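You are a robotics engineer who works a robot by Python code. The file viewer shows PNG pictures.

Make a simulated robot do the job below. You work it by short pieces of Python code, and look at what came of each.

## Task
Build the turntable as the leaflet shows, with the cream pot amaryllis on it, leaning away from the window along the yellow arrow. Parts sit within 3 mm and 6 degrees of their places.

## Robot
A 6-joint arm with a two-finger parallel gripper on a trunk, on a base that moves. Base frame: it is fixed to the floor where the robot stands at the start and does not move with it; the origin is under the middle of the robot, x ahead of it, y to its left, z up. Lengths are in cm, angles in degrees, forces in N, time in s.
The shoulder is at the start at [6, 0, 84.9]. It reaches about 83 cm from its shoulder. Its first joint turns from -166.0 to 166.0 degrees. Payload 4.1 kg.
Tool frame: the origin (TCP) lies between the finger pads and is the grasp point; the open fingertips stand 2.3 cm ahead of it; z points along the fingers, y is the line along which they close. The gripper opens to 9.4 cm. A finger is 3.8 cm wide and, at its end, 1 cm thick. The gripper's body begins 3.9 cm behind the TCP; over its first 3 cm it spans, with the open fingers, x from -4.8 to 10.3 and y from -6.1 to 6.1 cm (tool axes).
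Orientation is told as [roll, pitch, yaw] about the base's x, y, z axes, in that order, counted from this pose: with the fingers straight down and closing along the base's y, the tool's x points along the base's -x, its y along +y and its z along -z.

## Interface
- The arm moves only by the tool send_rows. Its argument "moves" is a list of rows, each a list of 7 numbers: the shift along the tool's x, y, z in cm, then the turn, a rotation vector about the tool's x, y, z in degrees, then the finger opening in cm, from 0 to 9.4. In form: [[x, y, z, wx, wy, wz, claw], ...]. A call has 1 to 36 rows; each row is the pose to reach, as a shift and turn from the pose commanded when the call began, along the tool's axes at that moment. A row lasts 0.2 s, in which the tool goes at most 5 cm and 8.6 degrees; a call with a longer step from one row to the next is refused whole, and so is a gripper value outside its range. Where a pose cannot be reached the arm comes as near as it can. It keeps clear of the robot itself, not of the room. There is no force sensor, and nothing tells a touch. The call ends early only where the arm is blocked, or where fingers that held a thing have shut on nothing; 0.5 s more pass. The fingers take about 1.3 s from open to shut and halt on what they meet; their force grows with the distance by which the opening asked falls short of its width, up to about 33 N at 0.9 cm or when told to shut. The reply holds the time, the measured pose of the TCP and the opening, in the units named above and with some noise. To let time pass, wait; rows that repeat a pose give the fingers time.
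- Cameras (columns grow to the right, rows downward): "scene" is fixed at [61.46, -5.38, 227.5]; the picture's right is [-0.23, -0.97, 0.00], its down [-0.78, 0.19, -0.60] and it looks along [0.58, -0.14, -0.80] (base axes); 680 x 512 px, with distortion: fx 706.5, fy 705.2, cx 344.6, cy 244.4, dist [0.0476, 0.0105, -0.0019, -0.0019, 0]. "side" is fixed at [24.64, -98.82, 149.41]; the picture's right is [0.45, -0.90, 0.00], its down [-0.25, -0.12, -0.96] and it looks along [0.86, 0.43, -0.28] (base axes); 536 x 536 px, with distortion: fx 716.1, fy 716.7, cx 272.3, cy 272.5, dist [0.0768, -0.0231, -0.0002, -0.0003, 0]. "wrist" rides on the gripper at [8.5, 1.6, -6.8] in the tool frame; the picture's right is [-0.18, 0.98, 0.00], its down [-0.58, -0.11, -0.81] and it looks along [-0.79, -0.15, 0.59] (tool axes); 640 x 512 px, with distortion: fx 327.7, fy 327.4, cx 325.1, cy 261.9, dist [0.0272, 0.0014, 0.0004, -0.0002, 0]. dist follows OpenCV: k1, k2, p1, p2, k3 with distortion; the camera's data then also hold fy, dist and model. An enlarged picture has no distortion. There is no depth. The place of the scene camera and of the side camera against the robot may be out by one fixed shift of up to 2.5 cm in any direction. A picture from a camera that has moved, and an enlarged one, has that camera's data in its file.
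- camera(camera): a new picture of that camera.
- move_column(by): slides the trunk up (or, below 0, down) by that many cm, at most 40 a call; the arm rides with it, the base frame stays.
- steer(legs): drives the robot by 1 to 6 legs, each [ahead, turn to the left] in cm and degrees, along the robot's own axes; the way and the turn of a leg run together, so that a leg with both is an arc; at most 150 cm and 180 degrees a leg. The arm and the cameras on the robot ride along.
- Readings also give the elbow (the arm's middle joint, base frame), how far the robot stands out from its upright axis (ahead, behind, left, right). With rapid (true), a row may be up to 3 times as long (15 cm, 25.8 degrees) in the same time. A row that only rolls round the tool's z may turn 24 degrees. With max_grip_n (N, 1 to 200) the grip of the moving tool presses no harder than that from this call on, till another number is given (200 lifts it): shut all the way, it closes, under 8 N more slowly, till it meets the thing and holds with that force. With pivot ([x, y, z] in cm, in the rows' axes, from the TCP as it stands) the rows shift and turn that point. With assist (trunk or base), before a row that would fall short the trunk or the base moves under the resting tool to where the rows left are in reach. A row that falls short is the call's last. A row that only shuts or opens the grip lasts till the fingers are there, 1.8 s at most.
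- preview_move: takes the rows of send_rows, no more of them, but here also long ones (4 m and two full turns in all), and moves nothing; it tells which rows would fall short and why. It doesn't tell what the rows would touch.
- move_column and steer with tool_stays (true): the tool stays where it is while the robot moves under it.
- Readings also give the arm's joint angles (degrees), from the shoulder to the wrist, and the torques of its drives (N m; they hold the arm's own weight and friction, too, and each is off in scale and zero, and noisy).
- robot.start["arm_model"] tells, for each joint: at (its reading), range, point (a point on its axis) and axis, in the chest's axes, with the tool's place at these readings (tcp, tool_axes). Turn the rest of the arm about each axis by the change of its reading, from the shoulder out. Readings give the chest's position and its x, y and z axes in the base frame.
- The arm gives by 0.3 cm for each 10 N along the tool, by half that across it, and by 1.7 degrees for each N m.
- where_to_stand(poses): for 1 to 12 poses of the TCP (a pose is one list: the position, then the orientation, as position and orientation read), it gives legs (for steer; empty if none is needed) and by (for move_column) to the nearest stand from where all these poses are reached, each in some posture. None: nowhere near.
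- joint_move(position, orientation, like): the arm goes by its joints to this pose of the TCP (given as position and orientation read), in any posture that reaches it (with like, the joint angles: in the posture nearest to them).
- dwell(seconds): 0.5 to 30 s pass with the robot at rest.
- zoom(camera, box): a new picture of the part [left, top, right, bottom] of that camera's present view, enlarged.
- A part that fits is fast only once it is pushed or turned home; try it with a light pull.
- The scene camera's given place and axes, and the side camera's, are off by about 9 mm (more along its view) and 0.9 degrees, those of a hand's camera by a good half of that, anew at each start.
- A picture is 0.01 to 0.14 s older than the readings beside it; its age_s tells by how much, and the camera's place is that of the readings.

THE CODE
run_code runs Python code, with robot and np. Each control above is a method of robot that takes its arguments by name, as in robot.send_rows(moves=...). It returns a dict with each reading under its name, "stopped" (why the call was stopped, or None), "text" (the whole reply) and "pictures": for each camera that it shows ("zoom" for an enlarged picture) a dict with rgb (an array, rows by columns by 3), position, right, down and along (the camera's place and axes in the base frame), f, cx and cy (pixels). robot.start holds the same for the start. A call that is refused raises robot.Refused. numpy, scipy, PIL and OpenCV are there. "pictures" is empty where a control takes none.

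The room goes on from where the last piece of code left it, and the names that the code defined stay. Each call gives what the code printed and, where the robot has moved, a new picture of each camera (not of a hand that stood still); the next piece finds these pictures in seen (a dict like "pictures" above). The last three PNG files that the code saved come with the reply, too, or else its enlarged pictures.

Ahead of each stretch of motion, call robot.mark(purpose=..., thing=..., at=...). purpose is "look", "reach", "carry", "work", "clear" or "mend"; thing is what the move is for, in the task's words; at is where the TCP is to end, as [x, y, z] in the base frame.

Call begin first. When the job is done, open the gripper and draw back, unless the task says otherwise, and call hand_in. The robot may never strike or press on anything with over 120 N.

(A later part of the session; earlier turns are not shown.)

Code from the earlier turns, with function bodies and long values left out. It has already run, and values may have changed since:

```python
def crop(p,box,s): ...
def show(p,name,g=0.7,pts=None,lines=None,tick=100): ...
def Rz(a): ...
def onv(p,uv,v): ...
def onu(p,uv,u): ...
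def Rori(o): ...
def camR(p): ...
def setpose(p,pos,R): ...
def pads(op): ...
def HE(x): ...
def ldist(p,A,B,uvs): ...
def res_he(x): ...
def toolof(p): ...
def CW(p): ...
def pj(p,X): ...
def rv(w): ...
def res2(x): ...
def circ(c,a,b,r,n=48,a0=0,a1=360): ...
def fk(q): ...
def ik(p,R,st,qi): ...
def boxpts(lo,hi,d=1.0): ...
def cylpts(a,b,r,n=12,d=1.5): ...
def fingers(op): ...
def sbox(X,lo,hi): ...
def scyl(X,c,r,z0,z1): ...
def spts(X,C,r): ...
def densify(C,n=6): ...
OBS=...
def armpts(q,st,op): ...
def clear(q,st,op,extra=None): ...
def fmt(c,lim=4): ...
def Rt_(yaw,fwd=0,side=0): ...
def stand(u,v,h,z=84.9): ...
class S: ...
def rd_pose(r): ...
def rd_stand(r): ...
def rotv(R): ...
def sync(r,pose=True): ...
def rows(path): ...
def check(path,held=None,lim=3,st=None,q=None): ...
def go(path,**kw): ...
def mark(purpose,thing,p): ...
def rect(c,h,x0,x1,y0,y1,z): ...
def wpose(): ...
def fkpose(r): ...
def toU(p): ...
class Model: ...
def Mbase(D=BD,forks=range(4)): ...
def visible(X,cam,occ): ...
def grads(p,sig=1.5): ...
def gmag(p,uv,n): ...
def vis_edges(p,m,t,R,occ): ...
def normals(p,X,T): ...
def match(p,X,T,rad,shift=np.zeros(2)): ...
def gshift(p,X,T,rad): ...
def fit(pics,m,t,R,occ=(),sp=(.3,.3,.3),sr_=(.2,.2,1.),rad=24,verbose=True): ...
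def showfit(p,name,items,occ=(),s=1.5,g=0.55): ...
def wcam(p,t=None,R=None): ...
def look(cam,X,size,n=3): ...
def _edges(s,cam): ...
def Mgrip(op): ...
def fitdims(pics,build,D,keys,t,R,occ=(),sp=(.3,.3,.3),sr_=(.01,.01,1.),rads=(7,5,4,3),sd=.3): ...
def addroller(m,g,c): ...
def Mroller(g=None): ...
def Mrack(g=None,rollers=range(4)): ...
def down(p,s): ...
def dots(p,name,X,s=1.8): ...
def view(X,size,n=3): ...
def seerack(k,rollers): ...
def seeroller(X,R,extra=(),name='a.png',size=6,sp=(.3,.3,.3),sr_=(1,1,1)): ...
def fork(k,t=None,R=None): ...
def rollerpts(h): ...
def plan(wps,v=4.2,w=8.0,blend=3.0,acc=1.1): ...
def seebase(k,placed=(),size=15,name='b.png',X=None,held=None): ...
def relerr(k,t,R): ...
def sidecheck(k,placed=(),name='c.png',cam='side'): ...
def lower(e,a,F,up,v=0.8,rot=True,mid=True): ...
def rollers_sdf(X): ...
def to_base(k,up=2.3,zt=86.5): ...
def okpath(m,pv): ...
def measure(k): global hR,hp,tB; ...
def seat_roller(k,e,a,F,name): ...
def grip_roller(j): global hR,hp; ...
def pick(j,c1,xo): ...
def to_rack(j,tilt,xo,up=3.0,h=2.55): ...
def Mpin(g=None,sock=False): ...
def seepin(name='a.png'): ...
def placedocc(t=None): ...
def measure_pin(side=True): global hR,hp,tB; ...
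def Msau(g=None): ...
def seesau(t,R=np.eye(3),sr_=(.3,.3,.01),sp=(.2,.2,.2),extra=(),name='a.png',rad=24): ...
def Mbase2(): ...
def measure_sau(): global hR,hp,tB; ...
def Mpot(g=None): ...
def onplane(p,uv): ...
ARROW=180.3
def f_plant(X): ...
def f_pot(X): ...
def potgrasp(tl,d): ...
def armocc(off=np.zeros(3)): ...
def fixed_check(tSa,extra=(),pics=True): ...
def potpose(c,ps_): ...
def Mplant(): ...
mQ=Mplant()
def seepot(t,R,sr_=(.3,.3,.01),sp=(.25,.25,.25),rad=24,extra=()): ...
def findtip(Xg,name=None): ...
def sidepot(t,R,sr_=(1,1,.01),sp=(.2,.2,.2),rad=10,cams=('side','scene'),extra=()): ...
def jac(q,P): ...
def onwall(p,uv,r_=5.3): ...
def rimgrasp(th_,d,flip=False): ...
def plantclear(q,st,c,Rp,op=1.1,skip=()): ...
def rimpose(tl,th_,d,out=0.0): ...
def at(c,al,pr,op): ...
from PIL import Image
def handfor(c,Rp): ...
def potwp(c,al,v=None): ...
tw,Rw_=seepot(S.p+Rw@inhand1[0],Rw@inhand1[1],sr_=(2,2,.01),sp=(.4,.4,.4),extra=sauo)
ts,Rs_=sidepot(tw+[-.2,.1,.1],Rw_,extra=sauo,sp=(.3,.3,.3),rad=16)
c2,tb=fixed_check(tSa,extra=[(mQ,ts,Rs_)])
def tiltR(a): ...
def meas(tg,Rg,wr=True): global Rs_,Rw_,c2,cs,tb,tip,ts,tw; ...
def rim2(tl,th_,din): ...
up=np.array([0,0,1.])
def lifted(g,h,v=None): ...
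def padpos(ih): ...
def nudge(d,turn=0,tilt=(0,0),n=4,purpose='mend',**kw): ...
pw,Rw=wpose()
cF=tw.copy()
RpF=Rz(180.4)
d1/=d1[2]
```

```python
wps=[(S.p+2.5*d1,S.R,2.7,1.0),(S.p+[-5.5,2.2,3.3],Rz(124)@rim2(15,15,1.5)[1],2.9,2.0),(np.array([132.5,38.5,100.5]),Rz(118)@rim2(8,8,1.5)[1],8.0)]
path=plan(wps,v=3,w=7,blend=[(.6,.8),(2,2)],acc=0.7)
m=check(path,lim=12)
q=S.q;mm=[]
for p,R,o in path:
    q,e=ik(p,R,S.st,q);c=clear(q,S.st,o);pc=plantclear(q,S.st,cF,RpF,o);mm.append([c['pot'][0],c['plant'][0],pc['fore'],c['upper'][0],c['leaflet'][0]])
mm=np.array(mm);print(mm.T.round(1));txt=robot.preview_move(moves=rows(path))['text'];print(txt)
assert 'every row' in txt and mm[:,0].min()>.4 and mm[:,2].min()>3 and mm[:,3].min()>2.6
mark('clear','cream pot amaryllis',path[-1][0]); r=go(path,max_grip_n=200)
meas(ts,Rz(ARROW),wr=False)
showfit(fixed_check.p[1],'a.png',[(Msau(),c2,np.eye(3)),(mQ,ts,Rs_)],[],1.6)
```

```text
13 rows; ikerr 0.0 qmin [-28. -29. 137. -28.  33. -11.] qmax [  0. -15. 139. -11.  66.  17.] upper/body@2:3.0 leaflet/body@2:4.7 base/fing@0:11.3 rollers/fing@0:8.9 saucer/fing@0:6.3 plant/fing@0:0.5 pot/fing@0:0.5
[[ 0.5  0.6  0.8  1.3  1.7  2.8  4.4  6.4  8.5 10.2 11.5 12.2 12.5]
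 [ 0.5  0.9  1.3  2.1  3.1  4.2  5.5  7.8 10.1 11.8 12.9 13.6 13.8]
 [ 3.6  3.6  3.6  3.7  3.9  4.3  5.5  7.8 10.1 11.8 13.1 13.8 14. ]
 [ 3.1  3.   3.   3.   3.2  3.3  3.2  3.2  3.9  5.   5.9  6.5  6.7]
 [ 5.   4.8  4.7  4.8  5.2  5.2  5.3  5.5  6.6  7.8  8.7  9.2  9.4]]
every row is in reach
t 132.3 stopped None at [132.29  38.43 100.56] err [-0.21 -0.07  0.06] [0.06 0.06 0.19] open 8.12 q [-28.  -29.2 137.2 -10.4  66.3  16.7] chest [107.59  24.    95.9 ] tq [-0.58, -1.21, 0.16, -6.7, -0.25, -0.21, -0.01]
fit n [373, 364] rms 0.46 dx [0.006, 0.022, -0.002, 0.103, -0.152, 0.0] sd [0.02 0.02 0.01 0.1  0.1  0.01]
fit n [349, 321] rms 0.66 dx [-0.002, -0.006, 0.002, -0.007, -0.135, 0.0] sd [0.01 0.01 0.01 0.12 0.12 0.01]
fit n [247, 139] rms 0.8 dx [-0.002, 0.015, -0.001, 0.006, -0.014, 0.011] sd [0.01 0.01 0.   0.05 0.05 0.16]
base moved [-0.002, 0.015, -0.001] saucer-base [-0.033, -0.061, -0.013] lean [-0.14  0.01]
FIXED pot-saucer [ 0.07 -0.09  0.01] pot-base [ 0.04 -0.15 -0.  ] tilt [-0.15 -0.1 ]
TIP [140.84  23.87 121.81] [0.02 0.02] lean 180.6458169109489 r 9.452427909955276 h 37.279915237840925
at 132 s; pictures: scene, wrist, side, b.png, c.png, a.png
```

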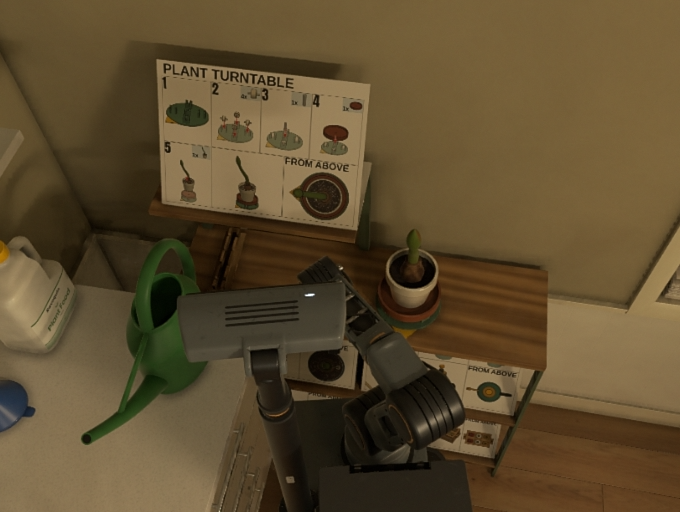

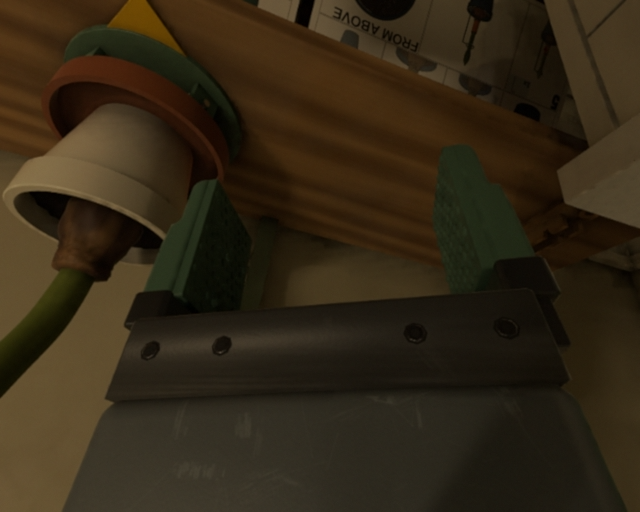

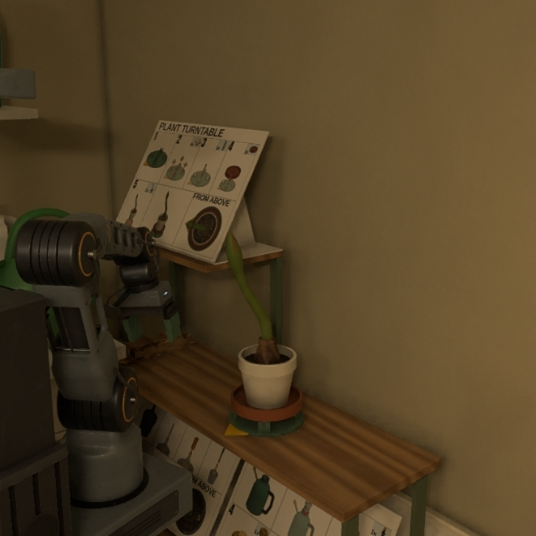

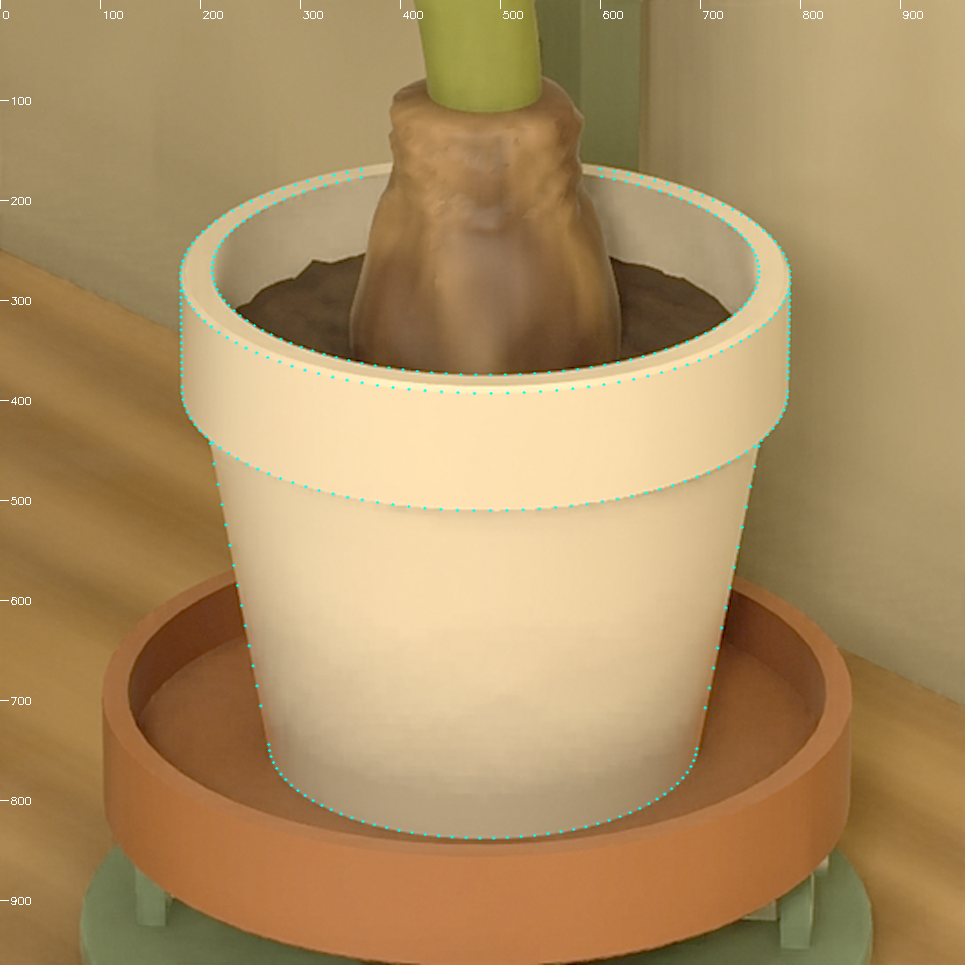

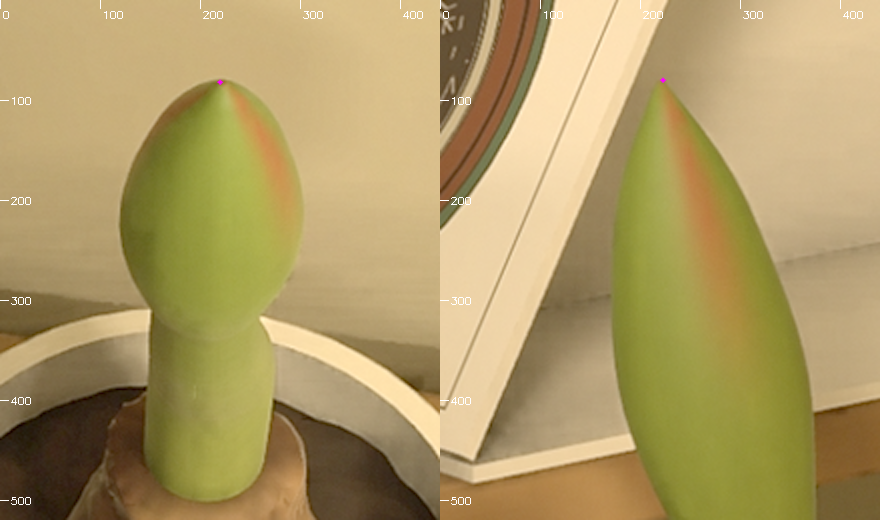

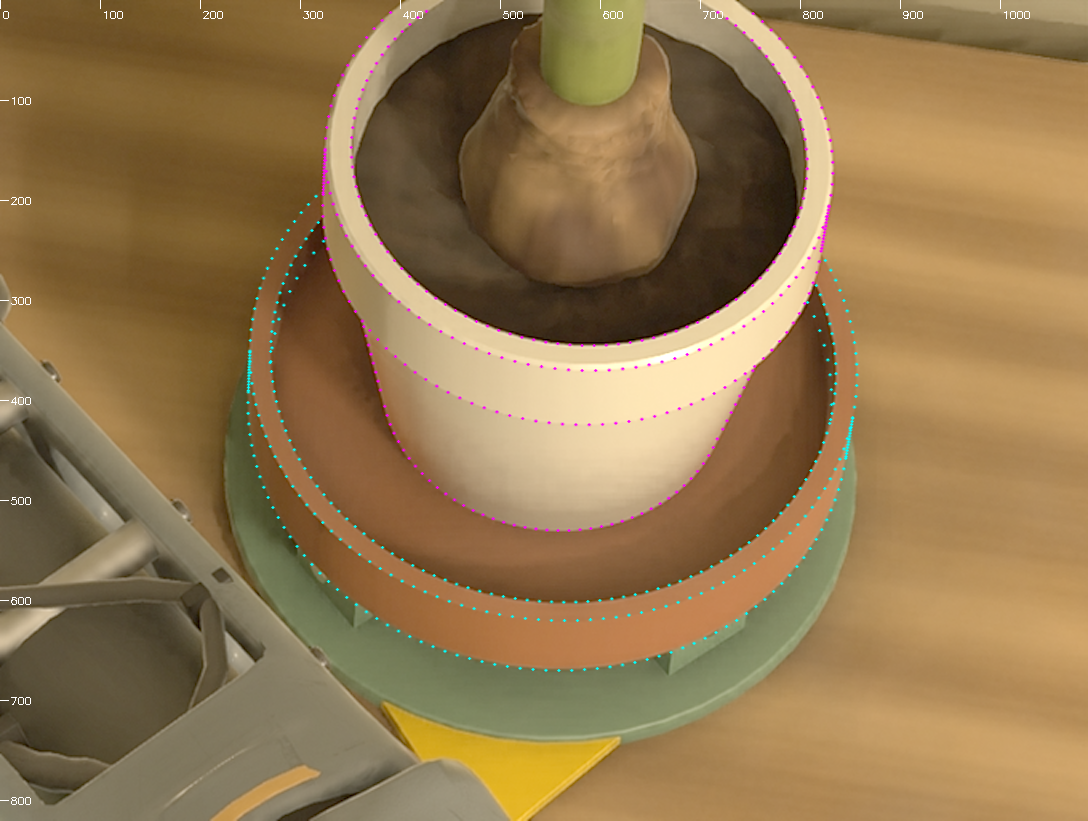

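```python
import time;time.sleep(2)
meas(ts,Rz(ARROW),wr=False)
line=[tb+Rz(180.6)@[s,0,-.35] for s in np.arange(8,13,.5)]
ps_=look('side',tb+[-3,0,1],24,5);show(crop(ps_,[0,0,536,536],2),'a.png',.6,pts=line)
pw_,Rw=view(tb+[-2,2,2],24,4);show(crop(pw_,[0,0,640,512],2),'b.png',.6)
z=robot.zoom(camera='scene',box=[150,55,380,235])['pictures']['zoom'];Image.fromarray(np.asarray(z['rgb']).astype(np.uint8)).resize((1150,900)).save('c.png')
```

```text
fit n [373, 364] rms 0.46 dx [-0.002, -0.004, 0.002, 0.105, -0.152, 0.0] sd [0.02 0.02 0.01 0.1  0.1  0.01]
fit n [350, 322] rms 0.66 dx [0.002, 0.001, -0.0, -0.002, -0.146, 0.0] sd [0.01 0.01 0.01 0.12 0.12 0.01]
fit n [247, 139] rms 0.81 dx [0.0, 0.014, -0.001, 0.006, -0.014, -0.002] sd [0.01 0.01 0.   0.05 0.05 0.16]
base moved [0.0, 0.014, -0.001] saucer-base [-0.033, -0.059, -0.013] lean [-0.15  0.  ]
FIXED pot-saucer [ 0.06 -0.1   0.01] pot-base [ 0.03 -0.16 -0.  ] tilt [-0.15 -0.11]
TIP [140.84  23.88 121.81] [0.03 0.03] lean 180.55507757400417 r 9.451473310127904 h 37.28098584704398
at 132 s; pictures: a.png, b.png, c.png
```

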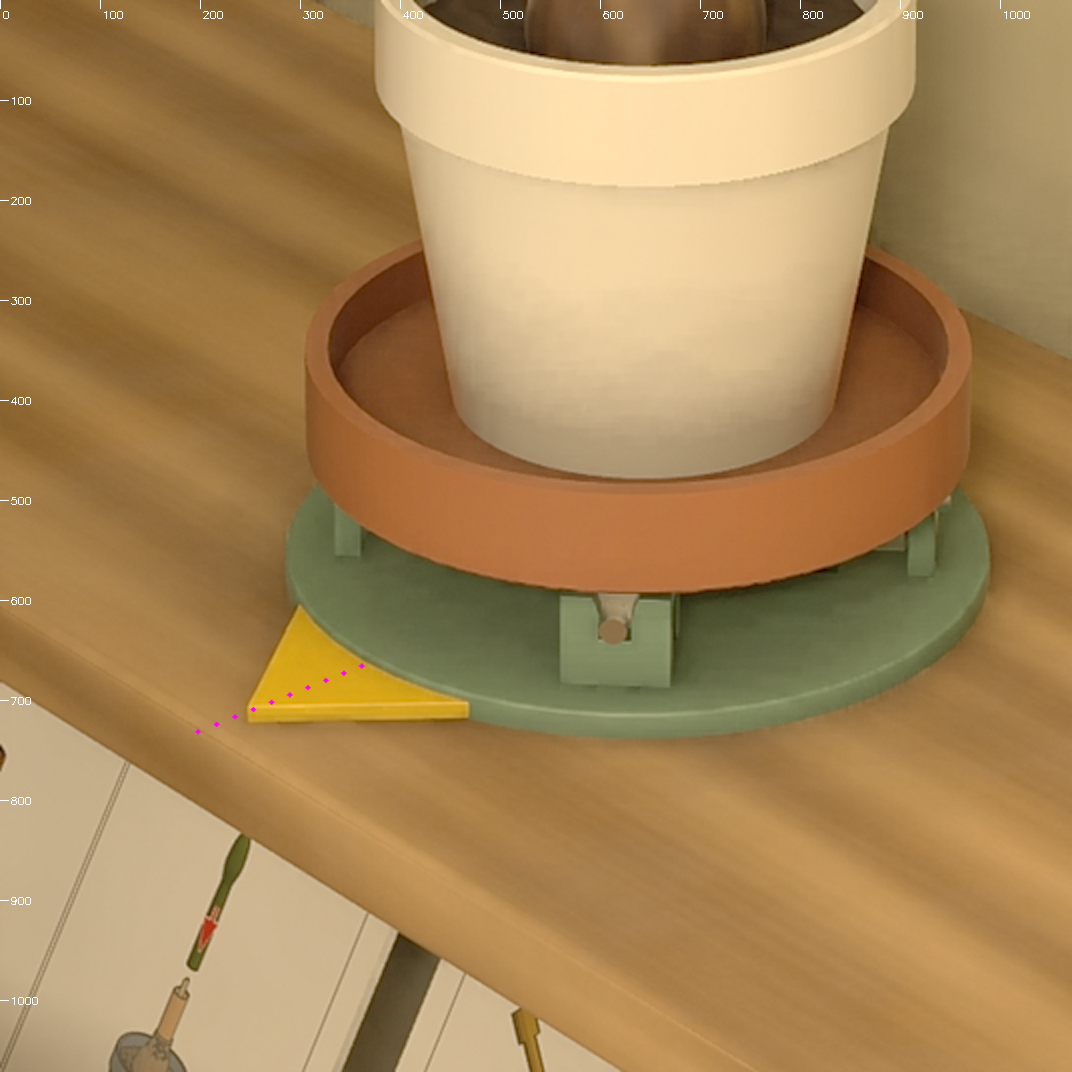

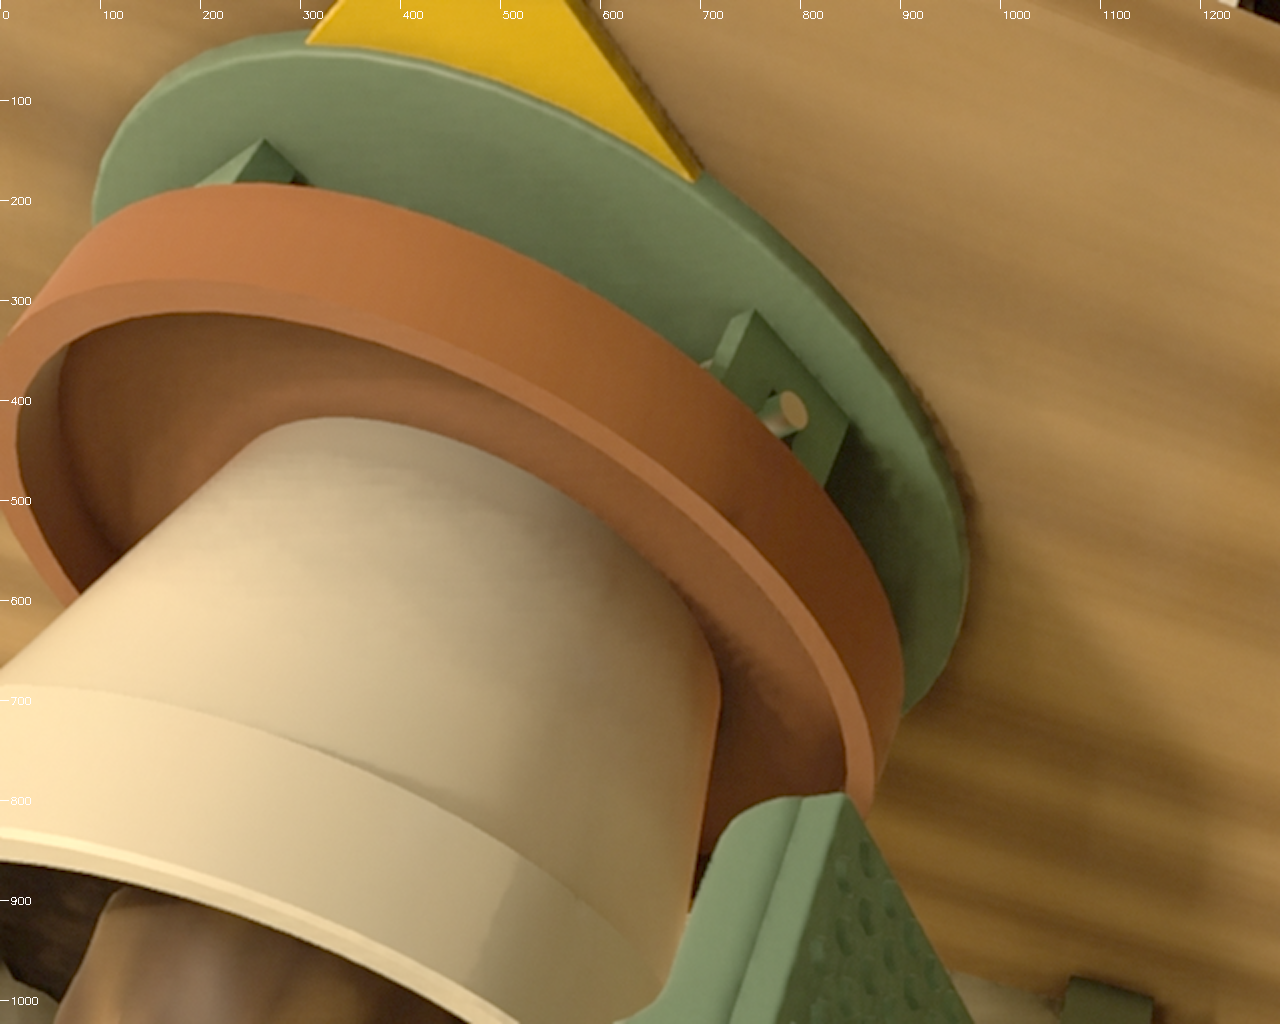

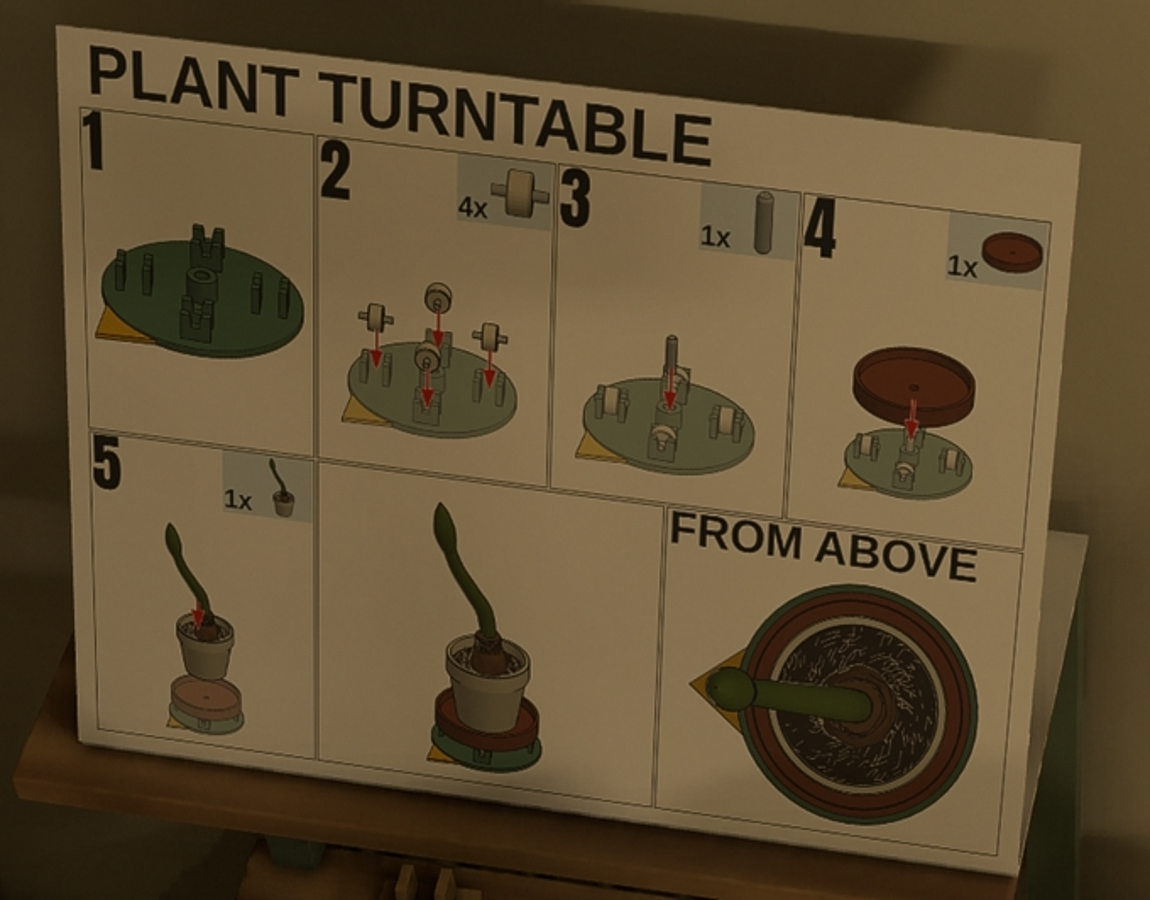

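Request:
hand_in()

```text
Handed in.
```

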